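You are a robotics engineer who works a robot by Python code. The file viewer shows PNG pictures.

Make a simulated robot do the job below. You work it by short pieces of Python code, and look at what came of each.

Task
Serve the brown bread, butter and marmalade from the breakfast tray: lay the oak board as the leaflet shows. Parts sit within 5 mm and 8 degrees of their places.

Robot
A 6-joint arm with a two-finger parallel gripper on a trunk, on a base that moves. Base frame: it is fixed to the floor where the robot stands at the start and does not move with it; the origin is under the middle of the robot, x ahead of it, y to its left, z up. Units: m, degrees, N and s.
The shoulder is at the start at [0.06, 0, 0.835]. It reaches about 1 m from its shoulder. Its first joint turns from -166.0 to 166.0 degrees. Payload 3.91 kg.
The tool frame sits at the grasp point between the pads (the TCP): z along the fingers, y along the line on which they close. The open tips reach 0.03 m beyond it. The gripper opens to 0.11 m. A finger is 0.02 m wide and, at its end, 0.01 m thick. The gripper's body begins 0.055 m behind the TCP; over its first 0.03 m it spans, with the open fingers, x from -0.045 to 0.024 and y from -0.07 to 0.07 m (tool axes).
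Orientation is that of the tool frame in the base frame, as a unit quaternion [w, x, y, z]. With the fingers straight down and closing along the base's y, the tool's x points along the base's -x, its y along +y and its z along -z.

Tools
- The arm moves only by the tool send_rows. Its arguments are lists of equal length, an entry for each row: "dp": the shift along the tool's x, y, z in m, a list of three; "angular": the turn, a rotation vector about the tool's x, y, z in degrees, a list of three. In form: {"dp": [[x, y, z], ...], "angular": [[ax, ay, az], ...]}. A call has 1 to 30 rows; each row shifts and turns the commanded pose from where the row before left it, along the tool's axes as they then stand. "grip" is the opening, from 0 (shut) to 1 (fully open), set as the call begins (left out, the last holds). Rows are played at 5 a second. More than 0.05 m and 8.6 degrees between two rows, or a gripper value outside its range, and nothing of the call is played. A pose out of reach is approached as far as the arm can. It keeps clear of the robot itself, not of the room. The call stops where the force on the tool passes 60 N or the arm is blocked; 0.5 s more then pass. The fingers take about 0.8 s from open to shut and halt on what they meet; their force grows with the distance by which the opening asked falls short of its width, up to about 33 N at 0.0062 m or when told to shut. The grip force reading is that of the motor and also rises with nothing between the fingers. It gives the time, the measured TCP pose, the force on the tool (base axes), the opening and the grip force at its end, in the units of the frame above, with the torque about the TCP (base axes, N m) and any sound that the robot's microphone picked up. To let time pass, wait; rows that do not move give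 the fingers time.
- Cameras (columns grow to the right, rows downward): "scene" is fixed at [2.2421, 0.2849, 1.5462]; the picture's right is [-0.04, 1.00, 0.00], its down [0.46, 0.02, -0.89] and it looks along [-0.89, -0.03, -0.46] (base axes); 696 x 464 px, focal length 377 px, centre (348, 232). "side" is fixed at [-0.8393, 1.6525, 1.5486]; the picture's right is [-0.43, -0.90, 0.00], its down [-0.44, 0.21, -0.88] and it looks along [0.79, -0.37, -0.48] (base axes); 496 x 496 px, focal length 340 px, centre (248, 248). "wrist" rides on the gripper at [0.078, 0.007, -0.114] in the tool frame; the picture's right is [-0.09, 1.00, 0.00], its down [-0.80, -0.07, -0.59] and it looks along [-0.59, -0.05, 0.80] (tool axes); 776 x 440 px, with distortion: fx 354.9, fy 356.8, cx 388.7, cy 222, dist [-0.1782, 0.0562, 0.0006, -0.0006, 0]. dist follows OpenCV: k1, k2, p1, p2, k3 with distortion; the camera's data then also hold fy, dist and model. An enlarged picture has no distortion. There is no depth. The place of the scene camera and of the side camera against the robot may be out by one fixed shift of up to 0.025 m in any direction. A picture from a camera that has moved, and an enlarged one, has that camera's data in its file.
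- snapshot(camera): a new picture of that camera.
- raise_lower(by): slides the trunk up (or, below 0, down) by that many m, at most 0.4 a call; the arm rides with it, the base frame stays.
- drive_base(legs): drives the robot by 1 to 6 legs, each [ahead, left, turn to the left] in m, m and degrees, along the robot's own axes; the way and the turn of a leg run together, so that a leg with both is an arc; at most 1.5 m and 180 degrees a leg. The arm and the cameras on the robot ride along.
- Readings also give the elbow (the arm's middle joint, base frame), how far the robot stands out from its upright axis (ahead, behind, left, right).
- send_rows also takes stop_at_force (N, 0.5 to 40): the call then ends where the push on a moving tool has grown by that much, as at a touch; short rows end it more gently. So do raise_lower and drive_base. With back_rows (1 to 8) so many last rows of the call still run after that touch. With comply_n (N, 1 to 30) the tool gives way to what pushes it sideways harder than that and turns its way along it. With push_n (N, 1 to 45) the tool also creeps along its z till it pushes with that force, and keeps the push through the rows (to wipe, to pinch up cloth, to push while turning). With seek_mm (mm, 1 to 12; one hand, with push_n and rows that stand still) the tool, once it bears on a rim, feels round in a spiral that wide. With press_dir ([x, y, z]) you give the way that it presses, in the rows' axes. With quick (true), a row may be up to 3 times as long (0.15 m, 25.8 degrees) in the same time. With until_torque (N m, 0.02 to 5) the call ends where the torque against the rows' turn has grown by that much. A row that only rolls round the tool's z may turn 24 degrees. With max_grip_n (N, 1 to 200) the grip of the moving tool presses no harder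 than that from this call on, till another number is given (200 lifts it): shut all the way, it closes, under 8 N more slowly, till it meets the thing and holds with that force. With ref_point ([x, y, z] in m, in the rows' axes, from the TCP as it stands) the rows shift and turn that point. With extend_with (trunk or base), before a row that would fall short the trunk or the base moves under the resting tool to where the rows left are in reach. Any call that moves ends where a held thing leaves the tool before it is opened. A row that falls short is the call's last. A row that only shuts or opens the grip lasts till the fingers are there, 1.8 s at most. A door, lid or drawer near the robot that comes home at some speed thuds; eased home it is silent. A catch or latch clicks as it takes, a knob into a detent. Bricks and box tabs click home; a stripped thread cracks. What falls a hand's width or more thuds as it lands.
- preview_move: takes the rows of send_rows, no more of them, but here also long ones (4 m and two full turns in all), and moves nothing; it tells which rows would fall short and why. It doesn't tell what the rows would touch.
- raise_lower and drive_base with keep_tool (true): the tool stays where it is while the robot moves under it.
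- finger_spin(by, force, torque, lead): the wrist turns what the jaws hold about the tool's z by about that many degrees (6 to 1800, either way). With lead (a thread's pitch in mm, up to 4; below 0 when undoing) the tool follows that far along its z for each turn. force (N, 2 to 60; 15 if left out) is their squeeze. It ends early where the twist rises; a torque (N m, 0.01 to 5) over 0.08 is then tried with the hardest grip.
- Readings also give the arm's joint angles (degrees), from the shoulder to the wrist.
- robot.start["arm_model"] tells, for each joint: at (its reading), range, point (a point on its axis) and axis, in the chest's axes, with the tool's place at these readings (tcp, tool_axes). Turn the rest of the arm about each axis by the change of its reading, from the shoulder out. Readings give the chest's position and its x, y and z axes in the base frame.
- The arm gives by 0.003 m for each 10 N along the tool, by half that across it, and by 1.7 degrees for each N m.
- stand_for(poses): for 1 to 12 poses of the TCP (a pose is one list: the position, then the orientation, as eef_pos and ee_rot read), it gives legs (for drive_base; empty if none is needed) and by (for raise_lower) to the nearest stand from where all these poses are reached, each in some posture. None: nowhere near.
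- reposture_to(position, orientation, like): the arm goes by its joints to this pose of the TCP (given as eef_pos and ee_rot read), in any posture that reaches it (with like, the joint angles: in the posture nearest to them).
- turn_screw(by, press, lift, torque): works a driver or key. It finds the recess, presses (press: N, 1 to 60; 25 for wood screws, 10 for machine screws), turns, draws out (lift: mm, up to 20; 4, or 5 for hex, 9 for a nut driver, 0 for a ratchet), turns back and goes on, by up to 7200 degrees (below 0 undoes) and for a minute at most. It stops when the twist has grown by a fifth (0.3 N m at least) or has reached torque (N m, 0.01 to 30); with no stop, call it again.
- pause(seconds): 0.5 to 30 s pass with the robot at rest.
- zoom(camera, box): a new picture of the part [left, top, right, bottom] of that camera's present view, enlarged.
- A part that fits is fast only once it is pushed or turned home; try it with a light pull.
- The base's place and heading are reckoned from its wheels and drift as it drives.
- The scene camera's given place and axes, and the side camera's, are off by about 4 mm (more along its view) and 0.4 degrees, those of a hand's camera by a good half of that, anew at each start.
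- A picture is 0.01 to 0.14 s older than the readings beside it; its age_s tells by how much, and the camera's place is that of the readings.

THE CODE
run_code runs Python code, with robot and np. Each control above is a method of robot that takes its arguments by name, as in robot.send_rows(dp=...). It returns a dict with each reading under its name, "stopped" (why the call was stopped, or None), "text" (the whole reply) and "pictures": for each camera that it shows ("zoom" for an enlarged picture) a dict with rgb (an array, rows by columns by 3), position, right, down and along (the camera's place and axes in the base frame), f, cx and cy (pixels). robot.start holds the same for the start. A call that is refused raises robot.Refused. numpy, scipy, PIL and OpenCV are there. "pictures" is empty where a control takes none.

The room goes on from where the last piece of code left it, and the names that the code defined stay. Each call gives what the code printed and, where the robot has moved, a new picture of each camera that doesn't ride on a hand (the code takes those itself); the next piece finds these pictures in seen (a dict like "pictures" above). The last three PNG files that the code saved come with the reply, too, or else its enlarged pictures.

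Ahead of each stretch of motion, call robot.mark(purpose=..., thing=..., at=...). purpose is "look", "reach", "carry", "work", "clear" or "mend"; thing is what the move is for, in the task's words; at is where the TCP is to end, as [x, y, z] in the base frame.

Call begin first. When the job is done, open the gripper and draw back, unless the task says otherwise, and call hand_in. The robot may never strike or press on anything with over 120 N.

Request:
begin()

```text
The code runs in /workdir/runs/start0.
t: 0.0
eef_pos: [0.4847, 0.1868, 1.1455]
ee_rot: [-0.001, 0.0, 1.0, 0.0]
ft_force: [0.4, 0.1, 0.0]
ft_torque: [0.0, 0.0, -0.02]
finger_gap: 0.1102
grip_force: 0.1
joint angles: [-31.7, 20.9, 0.0, 45.9, 0.0, 113.2, 31.7]
elbow: [0.1537, 0.0558, 1.2553]
trunk travel left (down, up): [-0.25, 0.29]
robot x, y, heading: [0.003, 0.0012, 0.1]
stands out: [0.533, 0.28, 0.295, 0.28]
chest position: [0.0002, -0.0001, 0.8344]
chest axes: [[1.0, 0.0, -0.0007], [0.0, 1.0, -0.0006], [0.0007, 0.0006, 1.0]]
at 0 s; pictures: scene, side
```

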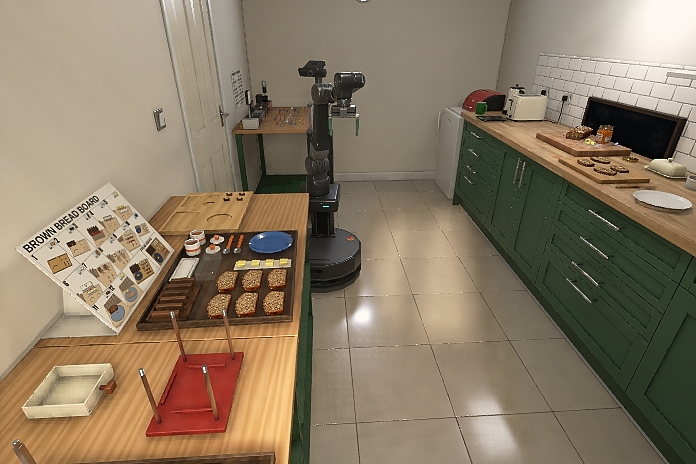

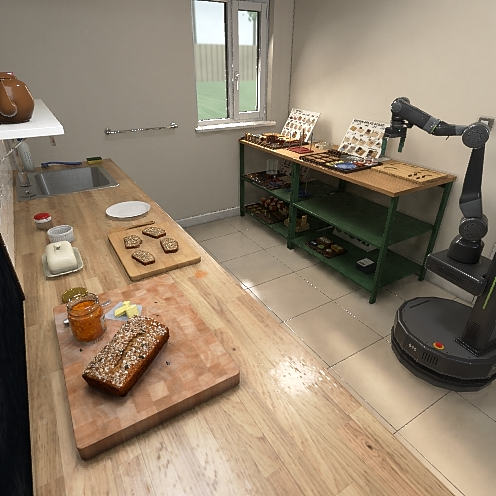

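```python
from PIL import Image
import cv2, json
print(robot.start.keys())
print({k:v for k,v in robot.start.items() if k not in('pictures','text')})
for k,p in robot.start['pictures'].items():
    print(k,{a:b for a,b in p.items() if a!='rgb'})
def save(p,name):
    Image.fromarray(p['rgb']).save(name)
z1=robot.zoom(camera='scene',box=[10,175,180,340])['pictures']['zoom']; save(z1,'z1.png')
z2=robot.zoom(camera='scene',box=[130,185,315,335])['pictures']['zoom']; save(z2,'z2.png')
z3=robot.zoom(camera='side',box=[295,110,460,200])['pictures']['zoom']; save(z3,'z3.png')
print(z1['rgb'].shape,{a:b for a,b in z1.items() if a!='rgb'})
```

```text
dict_keys(['stopped', 'text', 't', 'eef_pos', 'ee_rot', 'ft_force', 'ft_torque', 'finger_gap', 'grip_force', 'joint angles', 'elbow', 'trunk travel left (down, up)', 'robot x, y, heading', 'stands out', 'chest position', 'chest axes', 'pictures', 'arm_model'])
{'stopped': None, 't': 0.0, 'eef_pos': [0.4847, 0.1868, 1.1455], 'ee_rot': [-0.001, 0.0, 1.0, 0.0], 'ft_force': [0.4, 0.1, 0.0], 'ft_torque': [0.0, 0.0, -0.02], 'finger_gap': 0.1102, 'grip_force': 0.1, 'joint angles': [-31.7, 20.9, 0.0, 45.9, 0.0, 113.2, 31.7], 'elbow': [0.1537, 0.0558, 1.2553], 'trunk travel left (down, up)': [-0.25, 0.29], 'robot x, y, heading': [0.003, 0.0012, 0.1], 'stands out': [0.533, 0.28, 0.295, 0.28], 'chest position': [0.0002, -0.0001, 0.8344], 'chest axes': [[1.0, 0.0, -0.0007], [0.0, 1.0, -0.0006], [0.0007, 0.0006, 1.0]], 'arm_model': {'at': [-31.74, 20.94, 0.0, 45.85, 0.0, 113.21, 31.73], 'range': [[-164.0, 164.0], [-84.0, 118.0], [0.0, 0.0], [2.0, 152.0], [-164.0, 164.0], [-115.0, 115.0], [-172.0, 172.0]], 'point': [[0.0595, -0.0004, -0.1798], [0.0594, -0.0005, 0.0002], [0.0985, 0.0237, 0.1207], [0.1501, 0.0555, 0.4197], [0.2569, 0.1216, 0.4193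], [0.4824, 0.1845, 0.516], [0.4825, 0.1846, 0.446]], 'axis': [[0.0007, 0.0006, -1.0], [-0.5261, 0.8504, 0.0002], [0.0, 0.0, 0.0], [-0.5261, 0.8504, 0.0002], [0.7813, 0.4833, 0.3949], [-0.5261, 0.8504, 0.0002], [0.0008, 0.0007, -1.0]], 'slides': [False, False, False, False, False, False, False], 'tcp': [0.4826, 0.1846, 0.311], 'tool_axes': [[-1.0, -0.0002, -0.0008], [-0.0002, 1.0, 0.0007], [0.0008, 0.0007, -1.0]]}}
scene {'position': array([2.2421, 0.2849, 1.5462]), 'right': array([-0.0382,  0.9993,  0.    ]), 'down': array([ 0.4623,  0.0176, -0.8866]), 'along': array([-0.8859, -0.0338, -0.4626]), 'f': 376.6, 'cx': 348.0, 'cy': 232.0, 'age_s': 0.073}
wrist {'position': array([0.4072, 0.1927, 1.2593]), 'right': array([ 0.0867,  0.9962, -0.0019]), 'down': array([ 0.8019, -0.0687,  0.5935]), 'along': array([ 0.5911, -0.053 , -0.8048]), 'f': 354.9, 'cx': 388.7, 'cy': 222.0, 'fy': 356.8, 'dist': array([-0.1782,  0.0562,  0.0006, -0.0006,  0.    ]), 'model': 'radial', 'age_s': 0.032}
side {'position': array([-0.8393,  1.6525,  1.5486]), 'right': array([-0.4278, -0.9039,  0.    ]), 'down': array([-0.4354,  0.2061, -0.8763]), 'along': array([ 0.7921, -0.3749, -0.4817]), 'f': 340.4, 'cx': 248.0, 'cy': 248.0, 'age_s': 0.099}
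(464, 696, 3) {'position': array([2.2421, 0.2849, 1.5462]), 'right': array([-0.0382,  0.9993,  0.    ]), 'down': array([ 0.4623,  0.0176, -0.8866]), 'along': array([-0.8859, -0.0338, -0.4626]), 'f': 1059.0, 'cx': 978.6, 'cy': 160.3, 'age_s': 0.073}
at 0 s; pictures: z1.png, z2.png, z3.png
```

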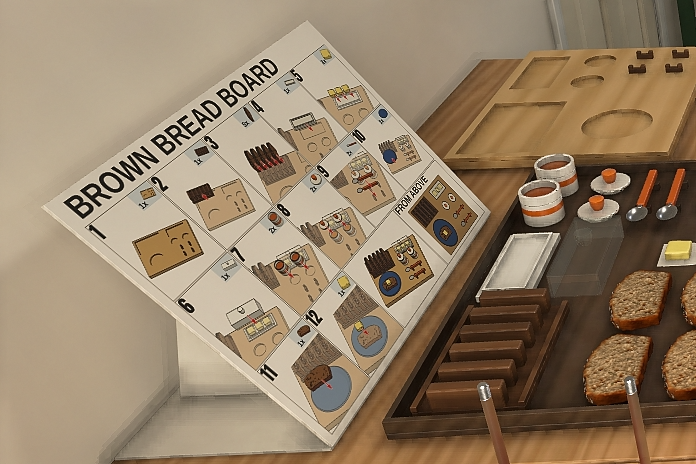

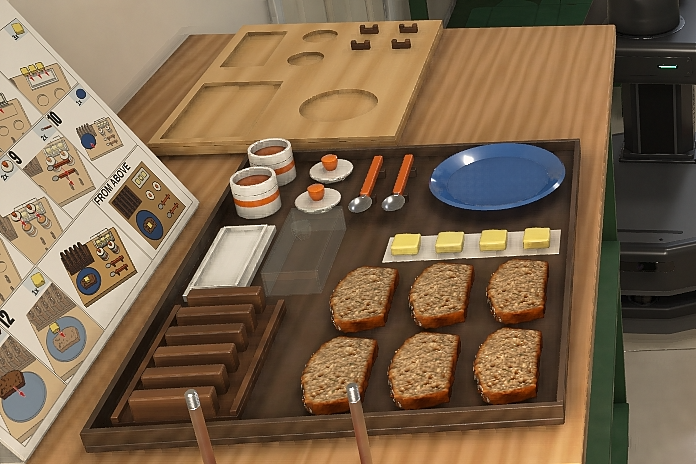

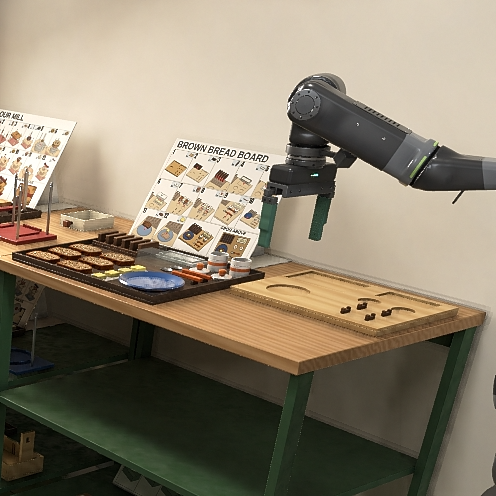

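```python
z1=robot.zoom(camera='scene',box=[35,210,135,290])['pictures']['zoom']; save(z1,'z1.png')
z2=robot.zoom(camera='scene',box=[60,255,175,335])['pictures']['zoom']; save(z2,'z2.png')
z3=robot.zoom(camera='scene',box=[80,195,180,285])['pictures']['zoom']; save(z3,'z3.png')
print(z1['rgb'].shape,z1['f'])
```

```text
(464, 696, 3) 2184.1
at 0 s; pictures: z1.png, z2.png, z3.png
```

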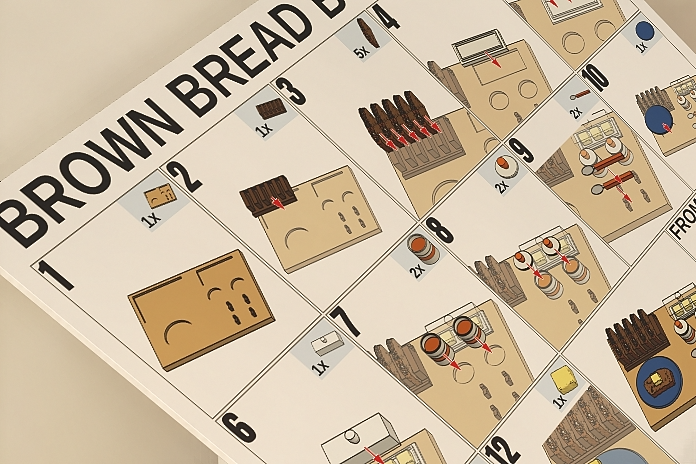

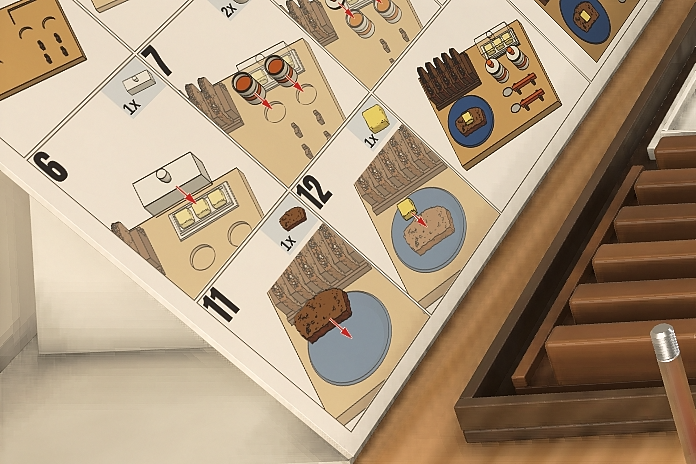

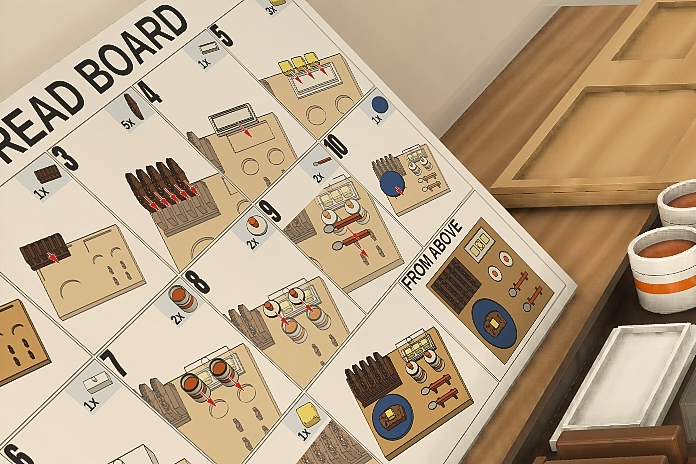

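```python
save(robot.start['pictures']['wrist'],'z1.png')
z2=robot.zoom(camera='side',box=[335,112,395,172])['pictures']['zoom']; save(z2,'z2.png')
```

```text
at 0 s; pictures: z1.png, z2.png
```

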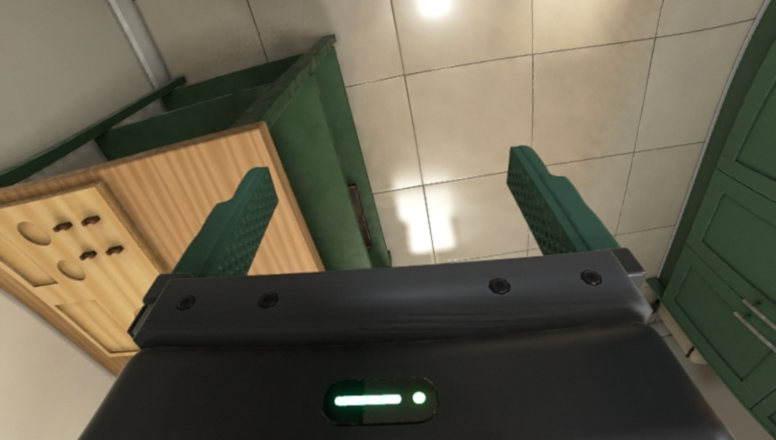

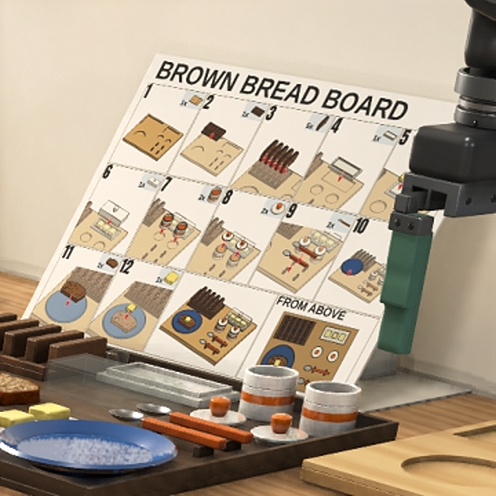

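```python
def mosaic(cam,box,S=6):
    W,H={'scene':(696,464),'side':(496,496)}[cam]
    p0=robot.start['pictures'][cam]
    l,t,r,b=box
    out=np.zeros(((b-t)*S,(r-l)*S,3),np.uint8)
    w,h=W/S,H/S
    y=t
    while y<b:
        x=l
        while x<r:
            x0=min(x,W-w); y0=min(y,H-h)
            z=robot.zoom(camera=cam,box=[x0,y0,x0+w,y0+h])['pictures']['zoom']
            # map zoom px -> mosaic px through normalised coords
            s=p0['f']*S/z['f']
            M=np.array([[s,0,(p0['cx']-l)*S - z['cx']*s+0.5*s-0.5],[0,s,(p0['cy']-t)*S - z['cy']*s+0.5*s-0.5]])
            wimg=cv2.warpAffine(z['rgb'],M,(out.shape[1],out.shape[0]),flags=cv2.INTER_CUBIC,borderMode=cv2.BORDER_REPLICATE)
            m=cv2.warpAffine(np.ones(z['rgb'].shape[:2],np.uint8),M,(out.shape[1],out.shape[0]),flags=cv2.INTER_NEAREST)>0
            out[m]=wimg[m]
            x+=w-4
        y+=h-4
    return dict(rgb=out,position=p0['position'],right=p0['right'],down=p0['down'],along=p0['along'],f=p0['f']*S,cx=(p0['cx']-l)*S,cy=(p0['cy']-t)*S)
ms=mosaic('scene',[5,175,320,345])
save(ms,'ms.png')
print(ms['rgb'].shape)
```

```text
(1020, 1890, 3)
at 0 s; pictures: ms.png
```

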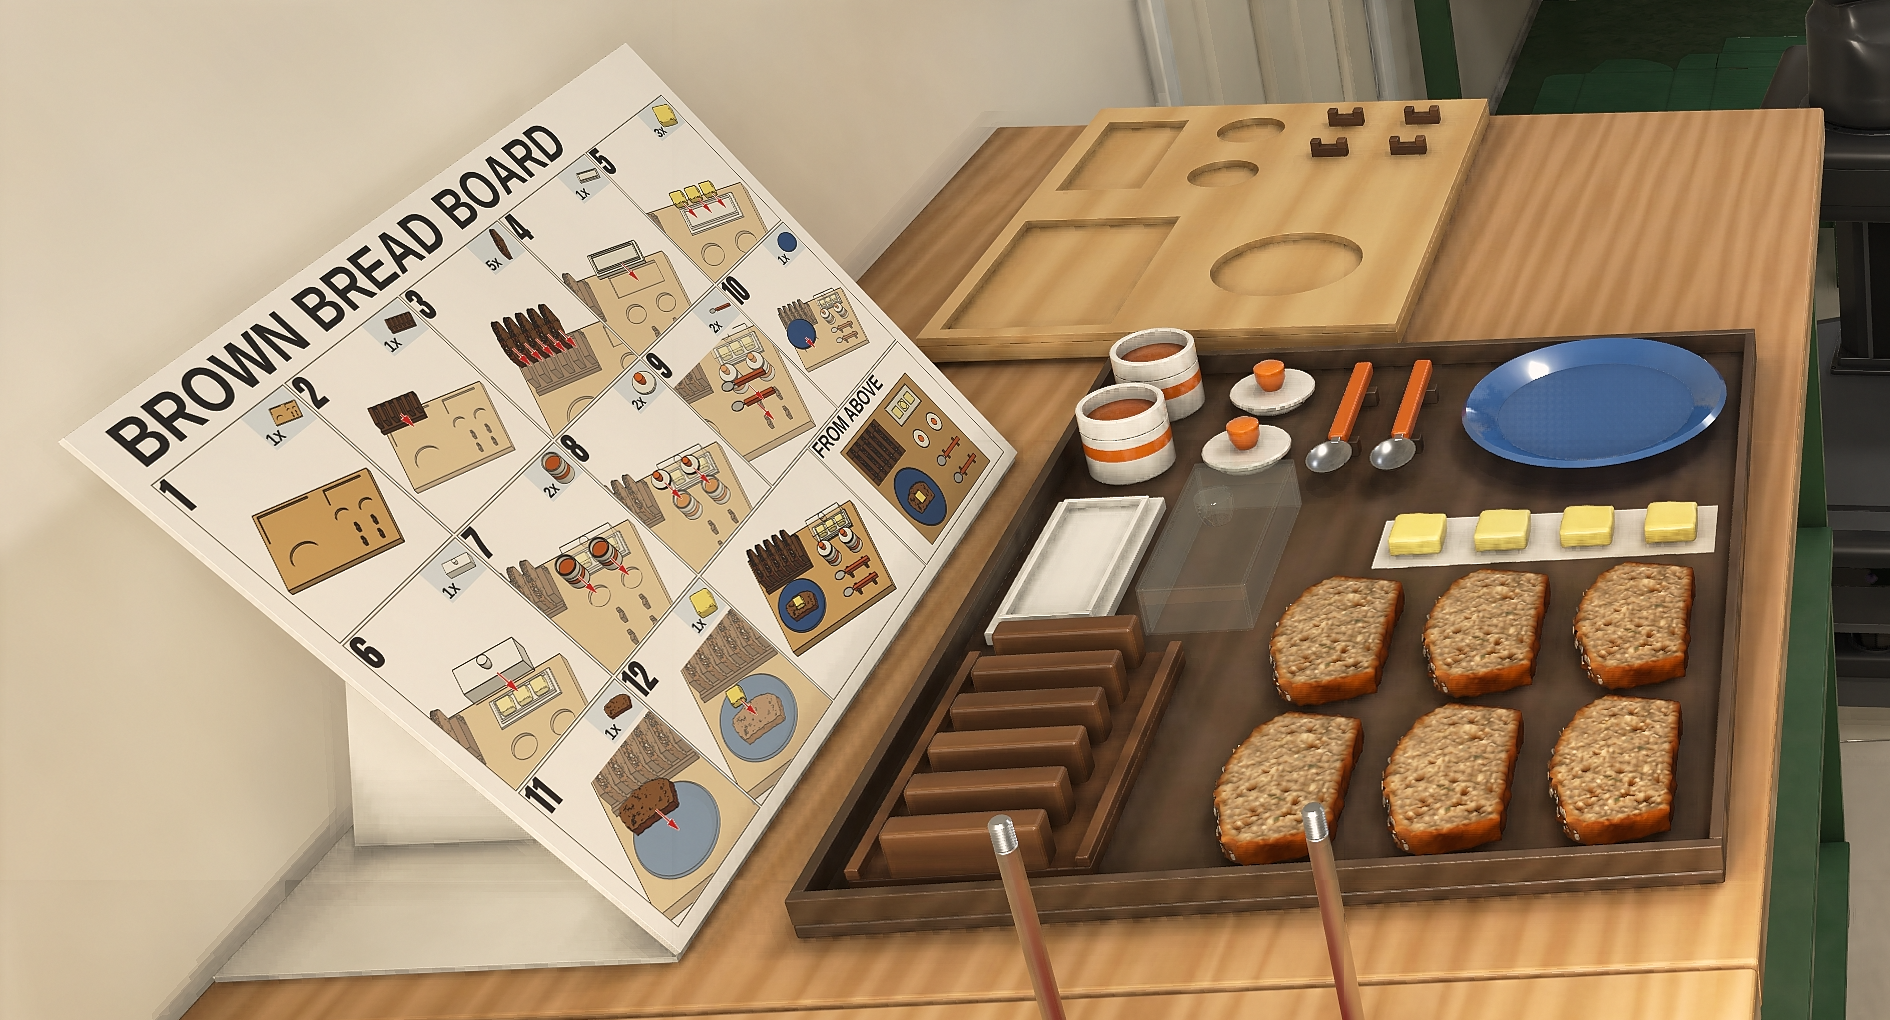

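```python
src=np.float32([[60,441],[627,43],[1016,455],[680,955]])
Wl,Hl=1900,1500
Hm=cv2.getPerspectiveTransform(src,np.float32([[0,0],[Wl,0],[Wl,Hl],[0,Hl]]))
leaf=cv2.warpPerspective(ms['rgb'],Hm,(Wl,Hl),flags=cv2.INTER_CUBIC)
Image.fromarray(leaf).save('leaf.png')
md=mosaic('side',[290,110,465,205])
save(md,'md.png')
```

```text
at 0 s; pictures: leaf.png, md.png
```

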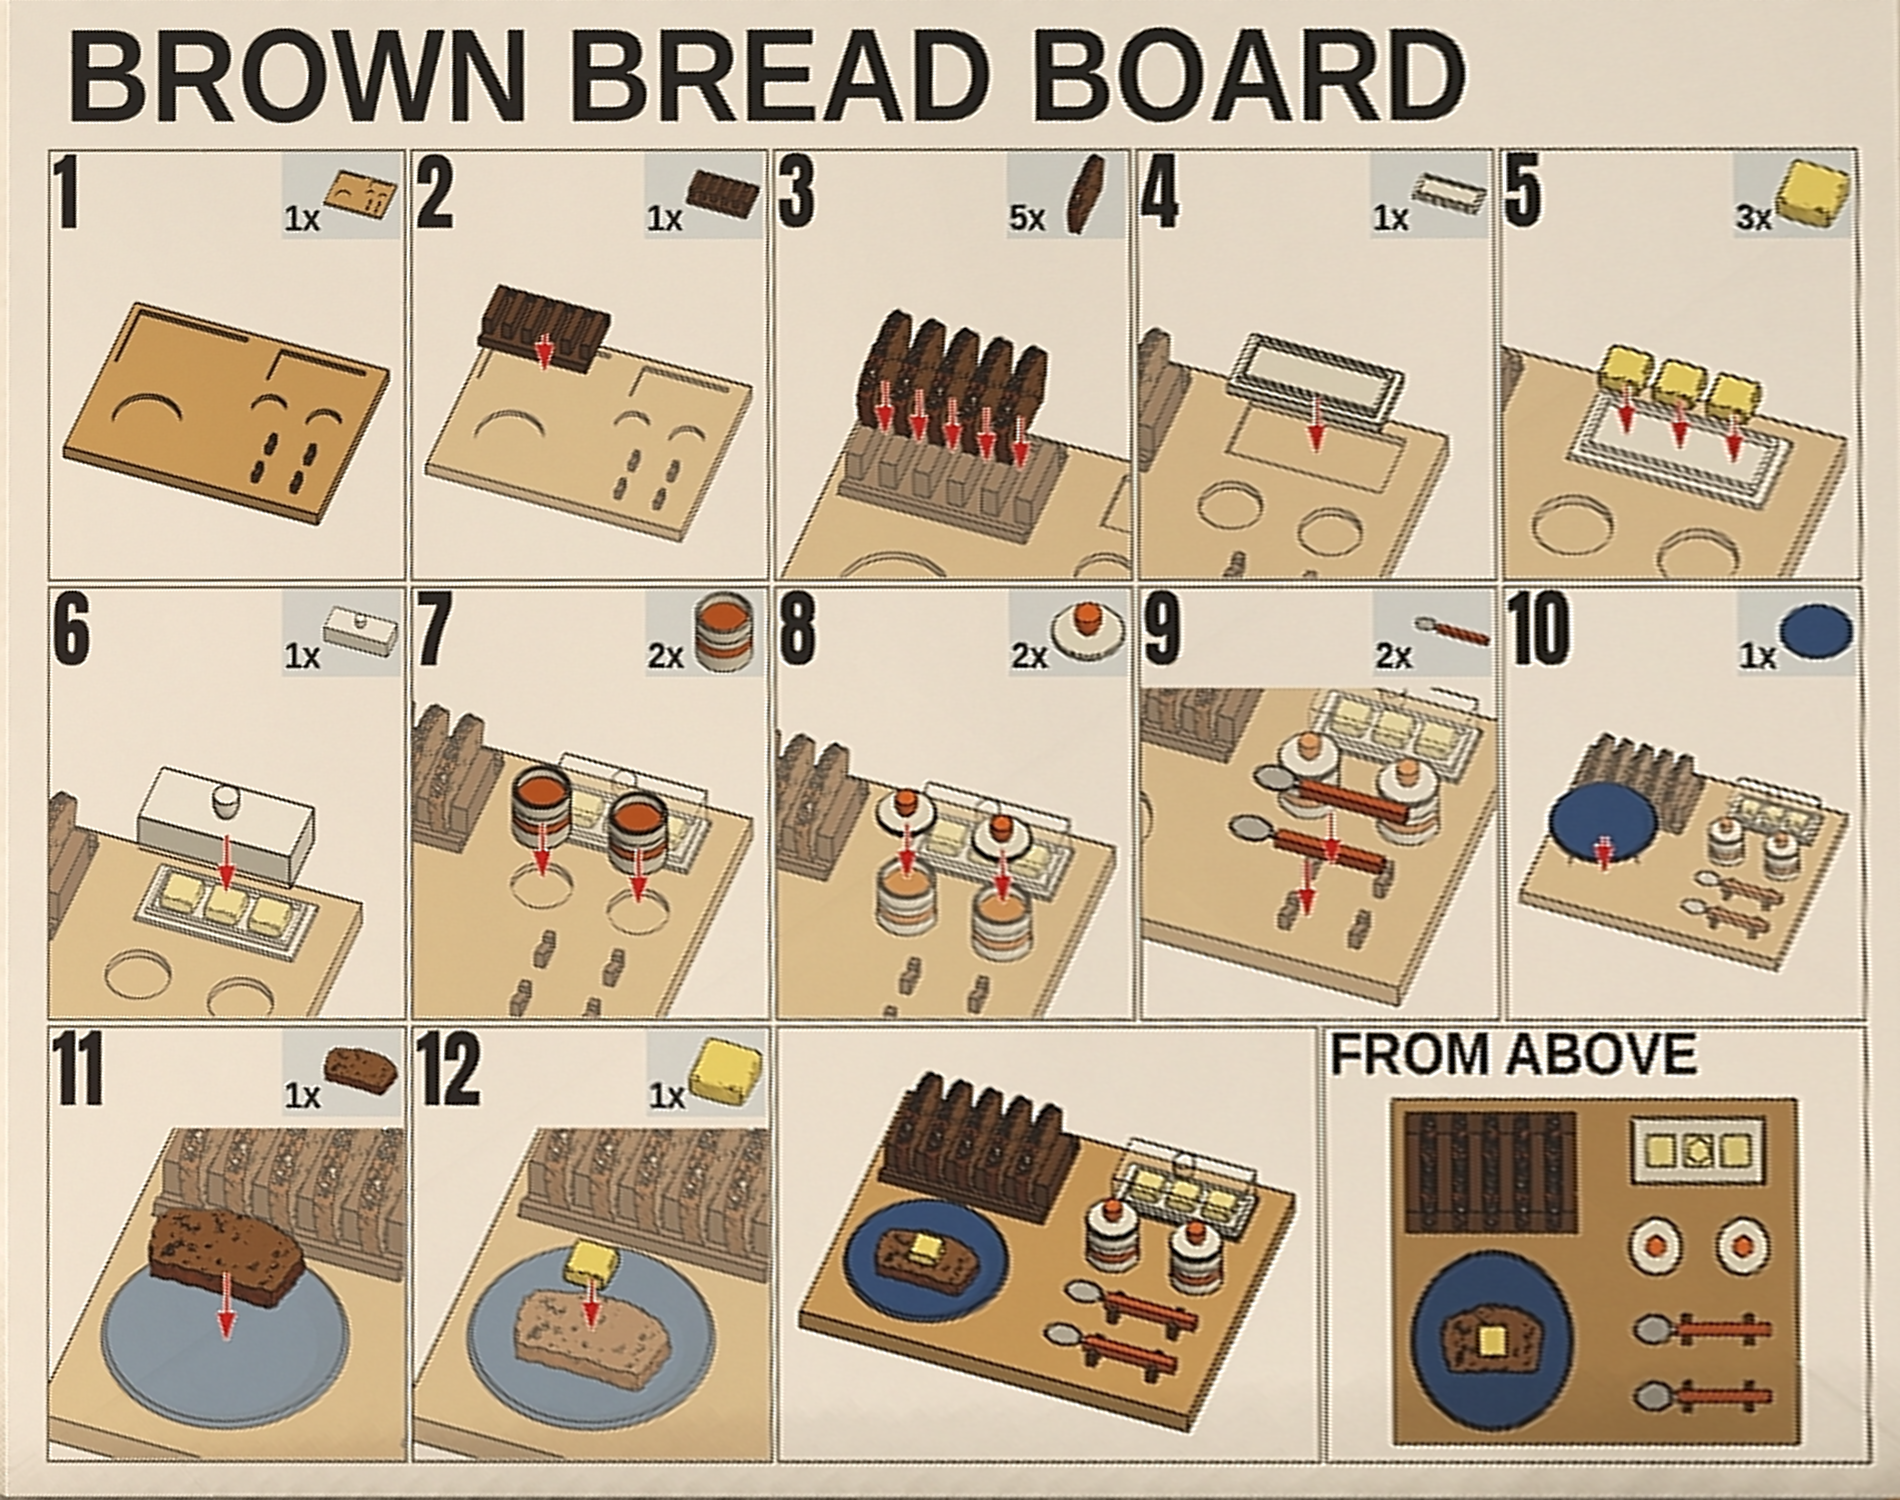

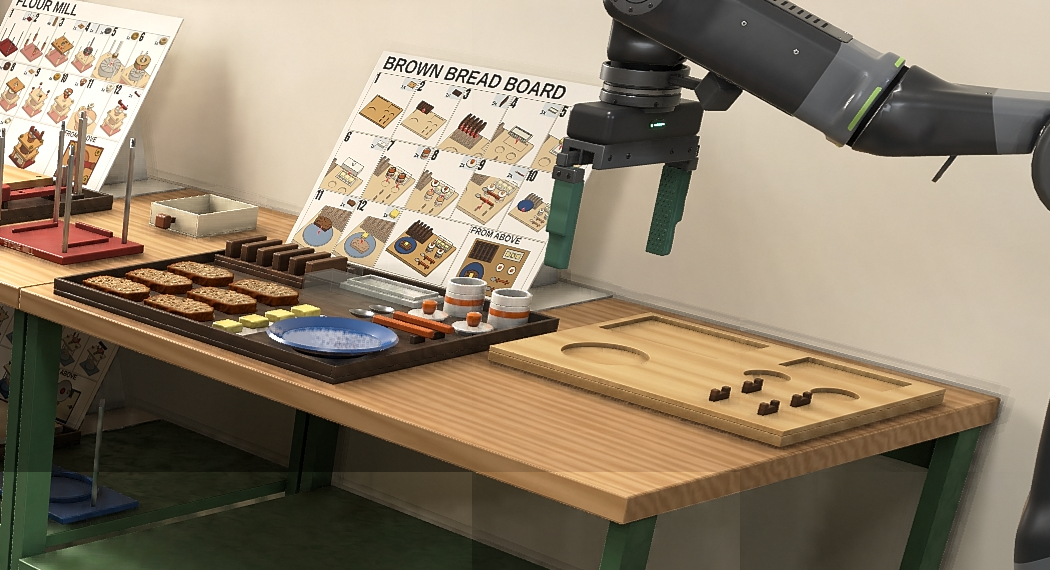

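```python
from scipy.spatial.transform import Rotation as Rot
np.set_printoptions(precision=4,suppress=True,linewidth=160)
def ray(p,u,v):
    if 'dist' in p and p.get('dist') is not None:
        K=np.array([[p['f'],0,p['cx']],[0,p.get('fy',p['f']),p['cy']],[0,0,1]])
        x,y=cv2.undistortPointsIter(np.array([[[u,v]]],float),K,np.array(p['dist']),None,None,(3,100,1e-9))[0,0]
    else:
        x,y=(u-p['cx'])/p['f'],(v-p['cy'])/p['f']
    d=np.array(p['along'])+x*np.array(p['right'])+y*np.array(p['down'])
    return np.array(p['position'],float),d/np.linalg.norm(d)
def proj(p,X):
    X=np.atleast_2d(np.array(X,float))-p['position']
    z=X@p['along']; x=X@p['right']/z; y=X@p['down']/z
    if 'dist' in p and p.get('dist') is not None:
        k1,k2,p1,p2,k3=p['dist']; r2=x*x+y*y; s=1+k1*r2+k2*r2**2+k3*r2**3
        x,y=x*s+2*p1*x*y+p2*(r2+2*x*x), y*s+p1*(r2+2*y*y)+2*p2*x*y
    return np.stack([p['cx']+p['f']*x,p['cy']+p.get('fy',p['f'])*y],-1)
def onz(p,u,v,z):
    o,d=ray(p,u,v); return o+d*(z-o[2])/d[2]
def tri(*obs):
    A=np.zeros((3,3));b=np.zeros(3);rs=[]
    for p,u,v in obs:
        o,d=ray(p,u,v);M=np.eye(3)-np.outer(d,d);A+=M;b+=M@o;rs.append((o,M))
    X=np.linalg.solve(A,b)
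    return X,[round(float(np.linalg.norm(M@(X-o)))*1000,1) for o,M in rs]
pairs={'board +x+y':((1398,326),(490,347)),'board -x+y':((1488,99),(781,433)),'board -x-y':((1103,108),(945,388)),'board +x-y':((917,337),(655,311)),
'table -x+y':((1823,108),(626,497)),'table -x-y':((997,127),(1000,398)),'tray -x+y':((1754,330),(333,366)),'tray +x+y':((1725,848),(53,279)),
'leaf TL':((60,441),(384,52)),'lid1 knob':((1268,366),(473,314)),'lid2 knob':((1243,424),(429,302)),'pat4':((1671,512),(227,324)),'pat1':((1418,524),(305,308)),
'pot1 top':((1153,345),(511,293)),'pot2 top':((1121,402),(466,281))}
for k,(a,b) in pairs.items(): print(k,*tri((ms,*a),(md,*b)))
```

```text
board +x+y [ 0.9661 -0.1868  0.8792] [4.1, 4.1]
board -x+y [ 0.5811 -0.2288  0.8815] [6.3, 6.3]
board -x-y [ 0.6154 -0.525   0.8829] [6.2, 6.2]
board +x-y [ 0.9974 -0.4863  0.8816] [3.9, 3.9]
table -x+y [0.5381 0.0315 0.8625] [4.7, 4.7]
table -x-y [ 0.6086 -0.6171  0.862 ] [6.9, 6.9]
tray -x+y [0.9709 0.0451 0.8833] [4.4, 4.4]
tray +x+y [1.4628 0.1095 0.8799] [3.5, 3.5]
leaf TL [ 1.5485 -0.4784  1.1226] [5.5, 5.5]
lid1 knob [ 1.0525 -0.2379  0.8938] [5.5, 5.5]
lid2 knob [ 1.1213 -0.2288  0.8932] [4.9, 4.9]
pat4 [1.1849 0.0329 0.8793] [5.0, 5.0]
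pat1 [ 1.2043 -0.1032  0.88  ] [5.2, 5.2]
pot1 top [ 1.0604 -0.3025  0.911 ] [5.5, 5.5]
pot2 top [ 1.1302 -0.2935  0.9111] [5.2, 5.2]
at 0 s; pictures: none, as the robot has not moved
```

```python
def crop(p,box,s=2,name=None,grid=None):
    l,t,r,b=box
    im=cv2.resize(p['rgb'][t:b,l:r],None,fx=s,fy=s,interpolation=cv2.INTER_CUBIC).copy()
    if grid:
        for x in range((l//grid+1)*grid,r,grid):
            cv2.line(im,(int((x-l+.5)*s),0),(int((x-l+.5)*s),8),(0,255,255),1); cv2.putText(im,str(x),(int((x-l)*s)-12,20),0,0.4,(0,255,255),1)
        for y in range((t//grid+1)*grid,b,grid):
            cv2.line(im,(0,int((y-t+.5)*s)),(8,int((y-t+.5)*s)),(0,255,255),1); cv2.putText(im,str(y),(10,int((y-t)*s)+4),0,0.4,(0,255,255),1)
    if name: Image.fromarray(im).save(name)
    return im
crop(md,[40,210,580,400],3,'a.png',50)
crop(ms,[780,310,1400,950],2,'b.png',50)
crop(ms,[1180,310,1800,950],2,'c.png',50)
```

```text
at 0 s; pictures: a.png, b.png, c.png
```

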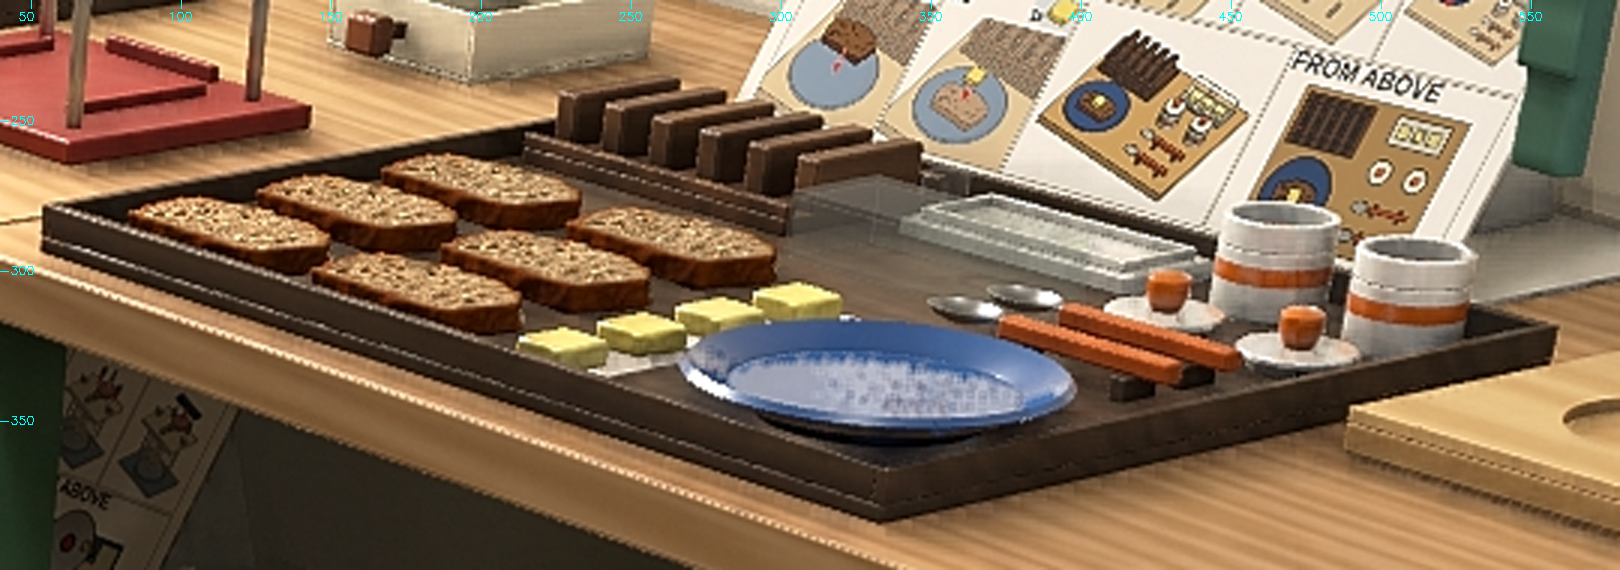

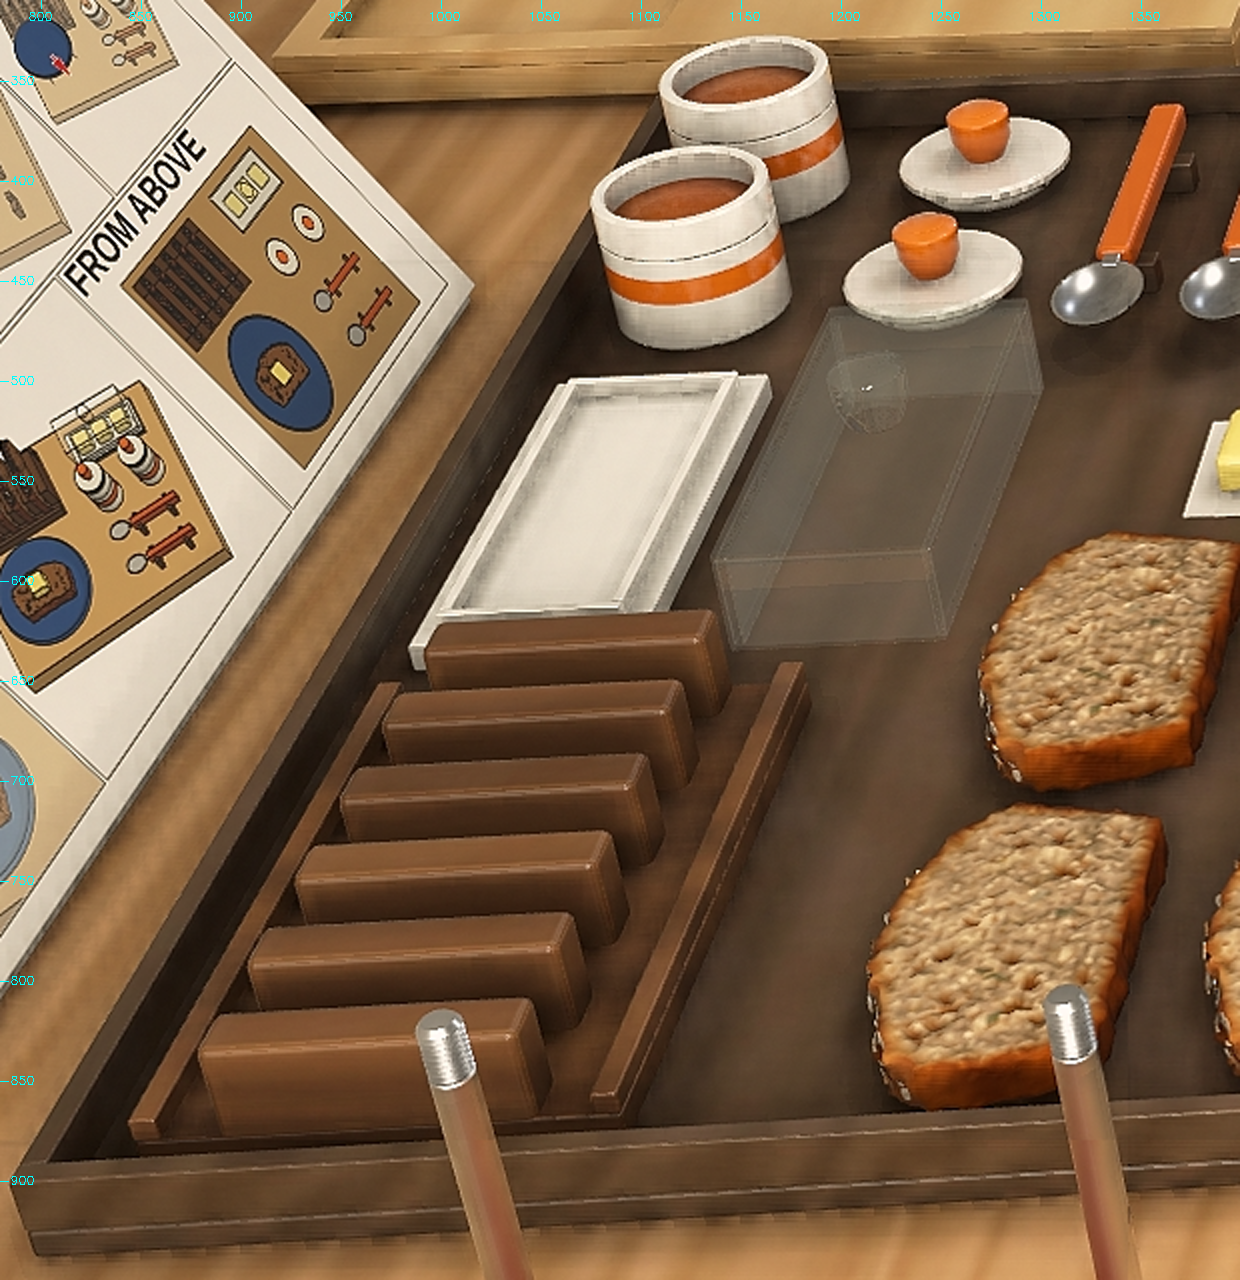

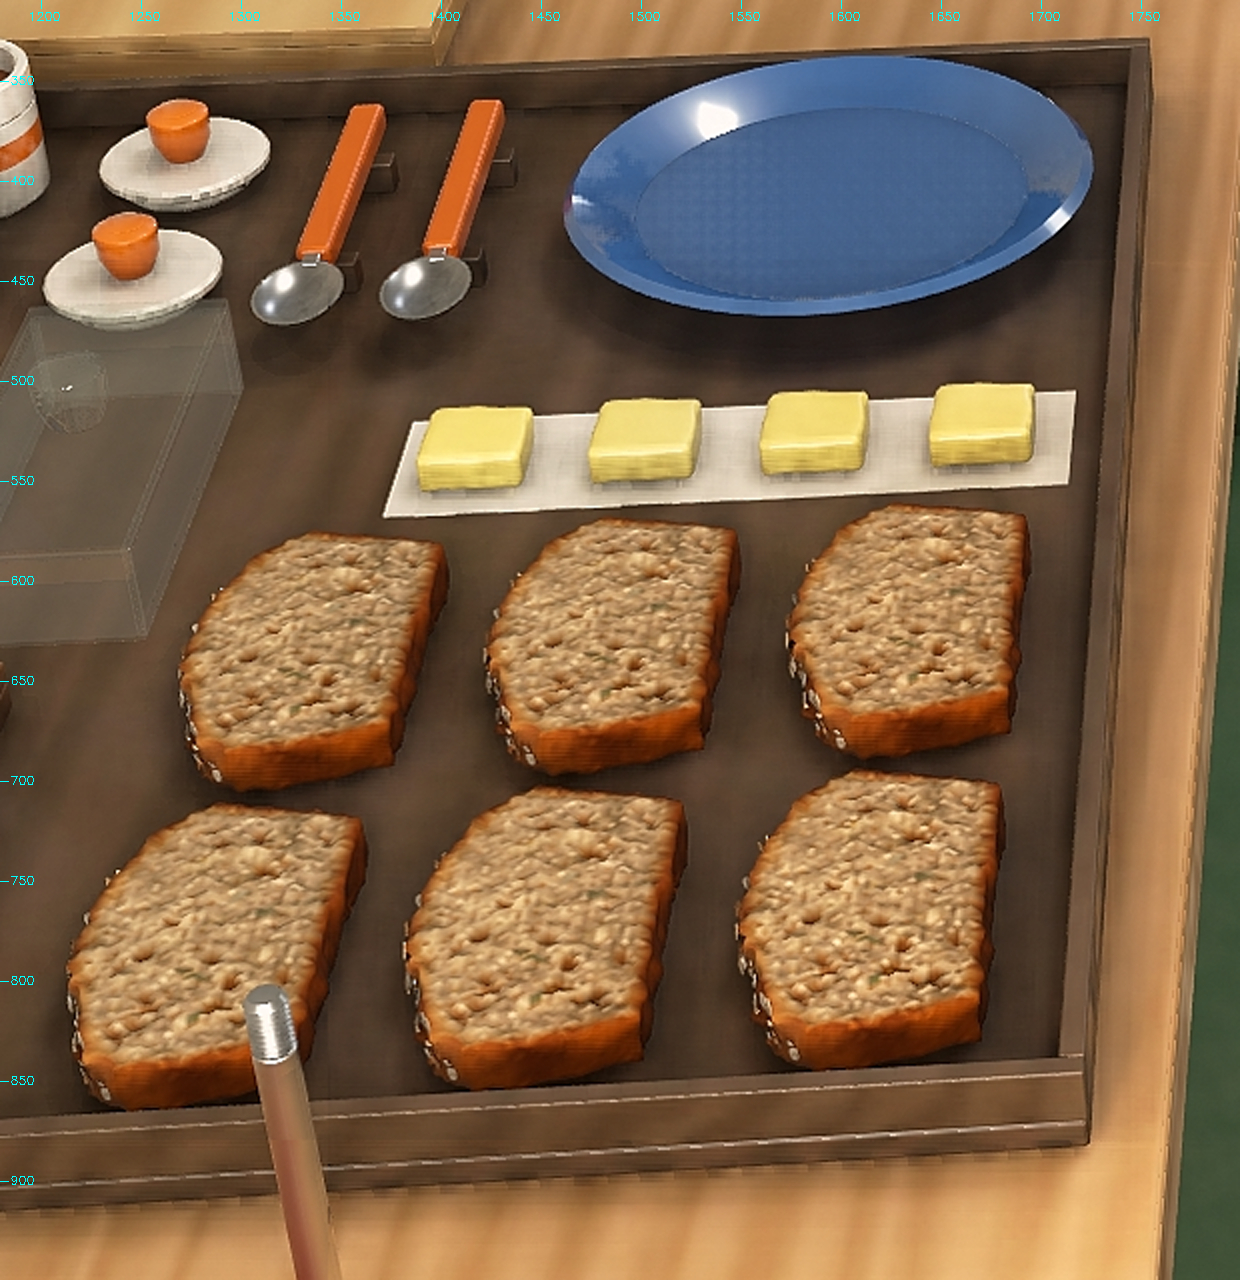

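```python
def q2R(q): return Rot.from_quat([q[1],q[2],q[3],q[0]]).as_matrix()
def R2q(R):
    x,y,z,w=Rot.from_matrix(R).as_quat(); return [w,x,y,z]
P0=np.array(robot.start['eef_pos']);R0=q2R(robot.start['ee_rot'])
g1=mosaic('scene',[300,55,400,150]); g2=mosaic('side',[360,90,440,170])
tips=np.array([[sx*0.01,sy*yy,0.03] for sy in(-1,1) for yy in(0.055,0.065) for sx in(-1,1)])@R0.T+P0
outs=[]
for g in (g1,g2):
    im=cv2.resize(g['rgb'],None,fx=2,fy=2,interpolation=cv2.INTER_CUBIC)
    for u,v in proj(g,tips): cv2.circle(im,(int(u*2),int(v*2)),2,(255,0,0),-1)
    print(proj(g,tips))
    outs.append(im)
Image.fromarray(outs[0]).save('a.png');Image.fromarray(outs[1]).save('b.png')
w0=robot.zoom(camera='wrist',box=[0,110,300,390])['pictures']['zoom']; save(w0,'c.png'); print({a:b for a,b in w0.items() if a!='rgb'})
```

```text
[[176.806  509.2923]
 [178.893  502.9712]
 [163.9454 509.172 ]
 [166.1605 502.8533]
 [318.601  510.6188]
 [319.2716 504.271 ]
 [331.5213 510.7396]
 [332.0626 504.3894]]
[[222.5871 375.2706]
 [239.9898 380.0134]
 [230.8017 374.1493]
 [248.24   378.8726]
 [129.9612 387.9144]
 [146.9413 392.8799]
 [121.3291 389.0927]
 [138.2678 394.0793]]
{'position': array([0.4072, 0.1927, 1.2593]), 'right': array([ 0.0867,  0.9962, -0.0019]), 'down': array([ 0.8019, -0.0687,  0.5935]), 'along': array([ 0.5911, -0.053 , -0.8048]), 'f': 487.2, 'cx': 625.4, 'cy': 178.1, 'age_s': 0.032}
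at 0 s; pictures: a.png, b.png, c.png
```

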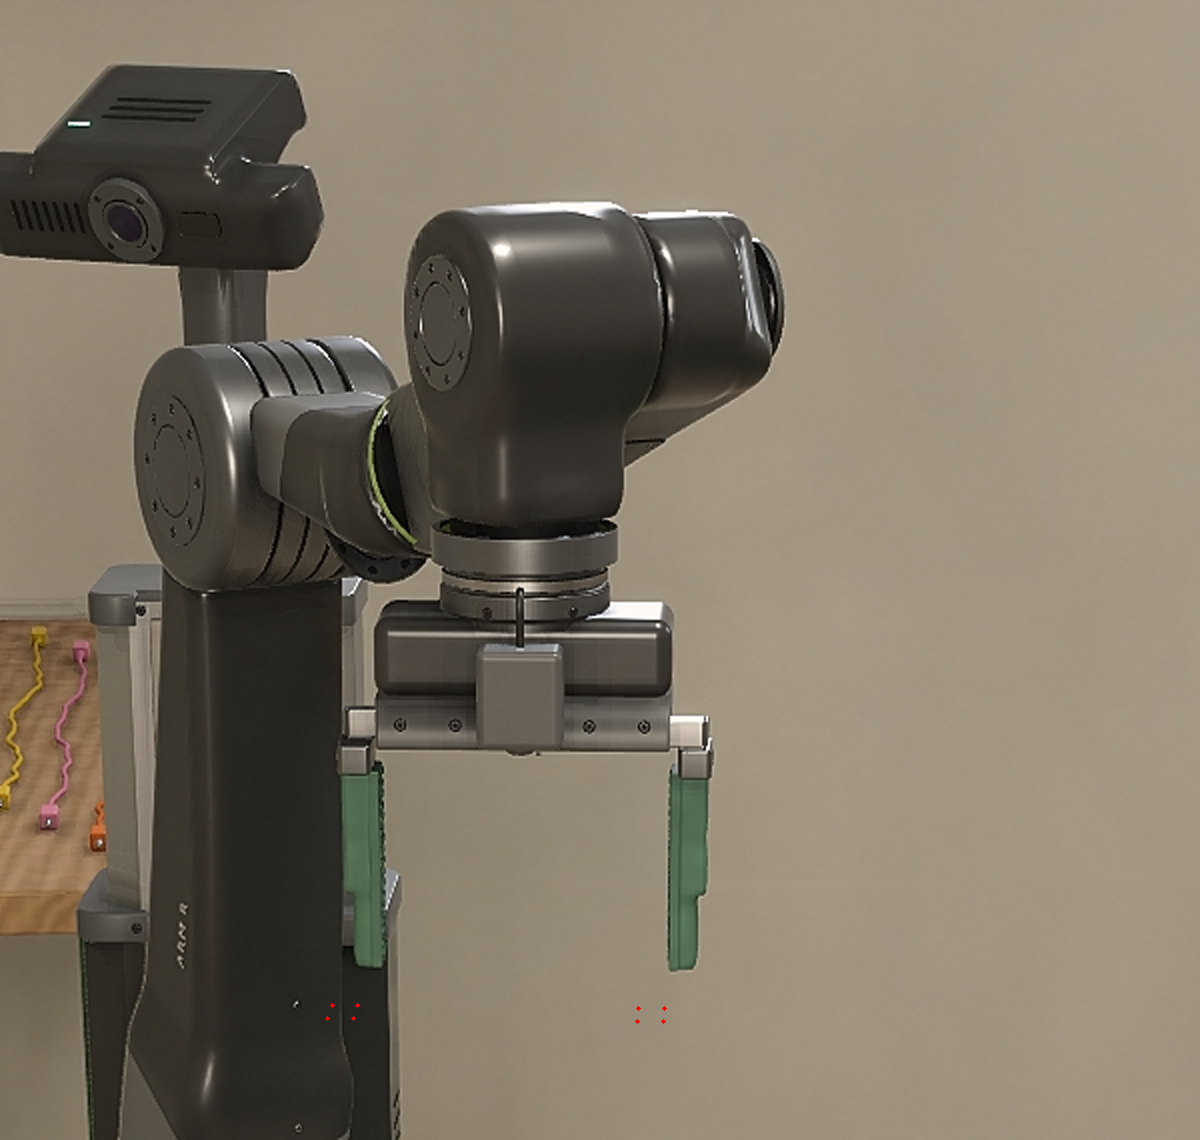

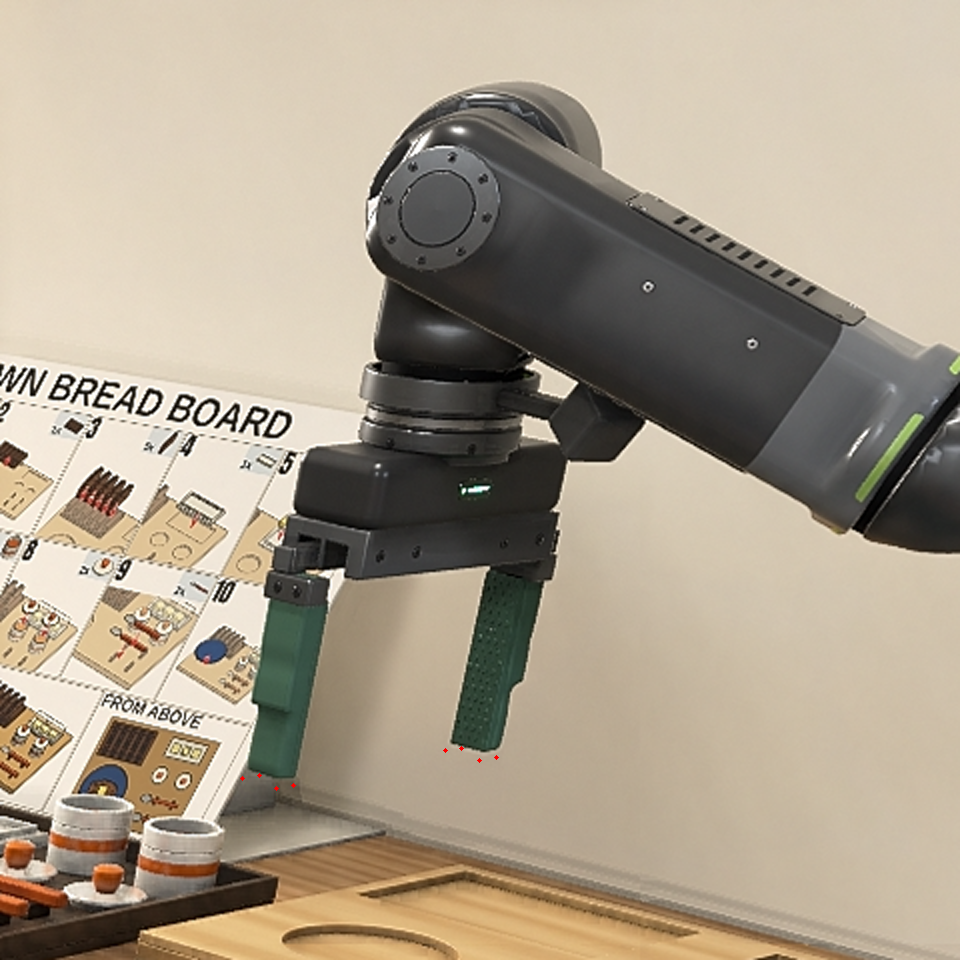

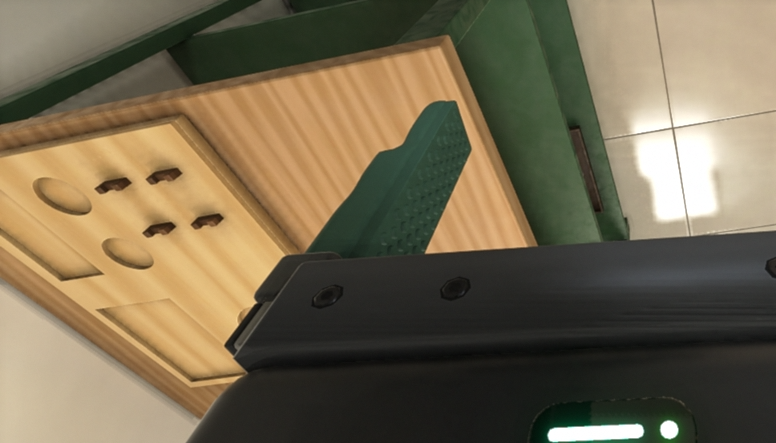

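```python
from scipy.optimize import least_squares
def adj(p,dt,rv):
    q=dict(p);Rm=Rot.from_rotvec(rv).as_matrix()
    q['position']=np.array(p['position'])+dt
    for k in('right','down','along'): q[k]=Rm@np.array(p[k])
    return q
tipL=P0+R0@np.array([0,-0.06,0.03]);tipR=P0+R0@np.array([0,0.06,0.03])
known=[(g1,'s',tipL,(370/2,961/2)),(g1,'s',tipR,(682/2,964/2)),(g2,'d',tipL,(475/2,744/2)),(g2,'d',tipR,(273/2,772/2))]
names=list(pairs); X0=np.array([tri((ms,*pairs[k][0]),(md,*pairs[k][1]))[0] for k in names])
wobs={'table -x+y':(441,45),'board -x+y':(178,120)}
def unpack(x): return x[:3],{'s':(x[3:6],x[6:9]),'d':(x[9:12],x[12:15])},x[15:].reshape(-1,3)
def res(x):
    c,pp,X=unpack(x);r=[c/0.015]
    for k in pp: r+= [pp[k][0]/0.003,pp[k][1]/np.radians(0.3)]
    A=adj(ms,c+pp['s'][0],pp['s'][1]);B=adj(md,c+pp['d'][0],pp['d'][1])
    for k,Xi in zip(names,X):
        r+=[(proj(A,Xi)[0]-pairs[k][0])/1.5,(proj(B,Xi)[0]-pairs[k][1])/1.5]
        if k in wobs: r.append((proj(w0,Xi)[0]-wobs[k])/4)
    for g,t,Xk,uv in known: r.append((proj(adj(g,c+pp[t][0],pp[t][1]),Xk)[0]-uv)/1.5)
    r.append((X[:4,2]-X[:4,2].mean())/0.0005); r.append([(X[4,2]-X[5,2])/0.0005,(X[6,2]-X[7,2])/0.0005])
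    return np.concatenate(r)
s=least_squares(res,np.r_[np.zeros(15),X0.ravel()]);c,pp,X=unpack(s.x)
print(c,pp,s.cost)
for k,Xi in zip(names,X): print(k,Xi)
CS=(c+pp['s'][0],pp['s'][1]);CD=(c+pp['d'][0],pp['d'][1])
msA=adj(ms,*CS);mdA=adj(md,*CD)
```

```text
[ 0.0073 -0.0057 -0.0094] {'s': (array([-0.    , -0.0003, -0.0001]), array([ 0.0026, -0.0048,  0.0033])), 'd': (array([ 0.0003,  0.0001, -0.0003]), array([-0.0004, -0.002 , -0.0009]))} 7.501625051646009
board +x+y [ 0.9804 -0.1963  0.8685]
board -x+y [ 0.5947 -0.2401  0.8686]
board -x-y [ 0.6279 -0.5369  0.8688]
board +x-y [ 1.01   -0.4962  0.8687]
table -x+y [0.5523 0.0197 0.8491]
table -x-y [ 0.6216 -0.6288  0.849 ]
tray -x+y [0.9853 0.0348 0.8725]
tray +x+y [1.4773 0.1011 0.8724]
leaf TL [ 1.5595 -0.4873  1.113 ]
lid1 knob [ 1.0658 -0.2478  0.8831]
lid2 knob [ 1.1345 -0.2383  0.8826]
pat4 [1.199  0.0231 0.8701]
pat1 [ 1.2179 -0.1126  0.8704]
pot1 top [ 1.0734 -0.3124  0.9001]
pot2 top [ 1.1432 -0.303   0.9003]
at 0 s; pictures: none, as the robot has not moved
```

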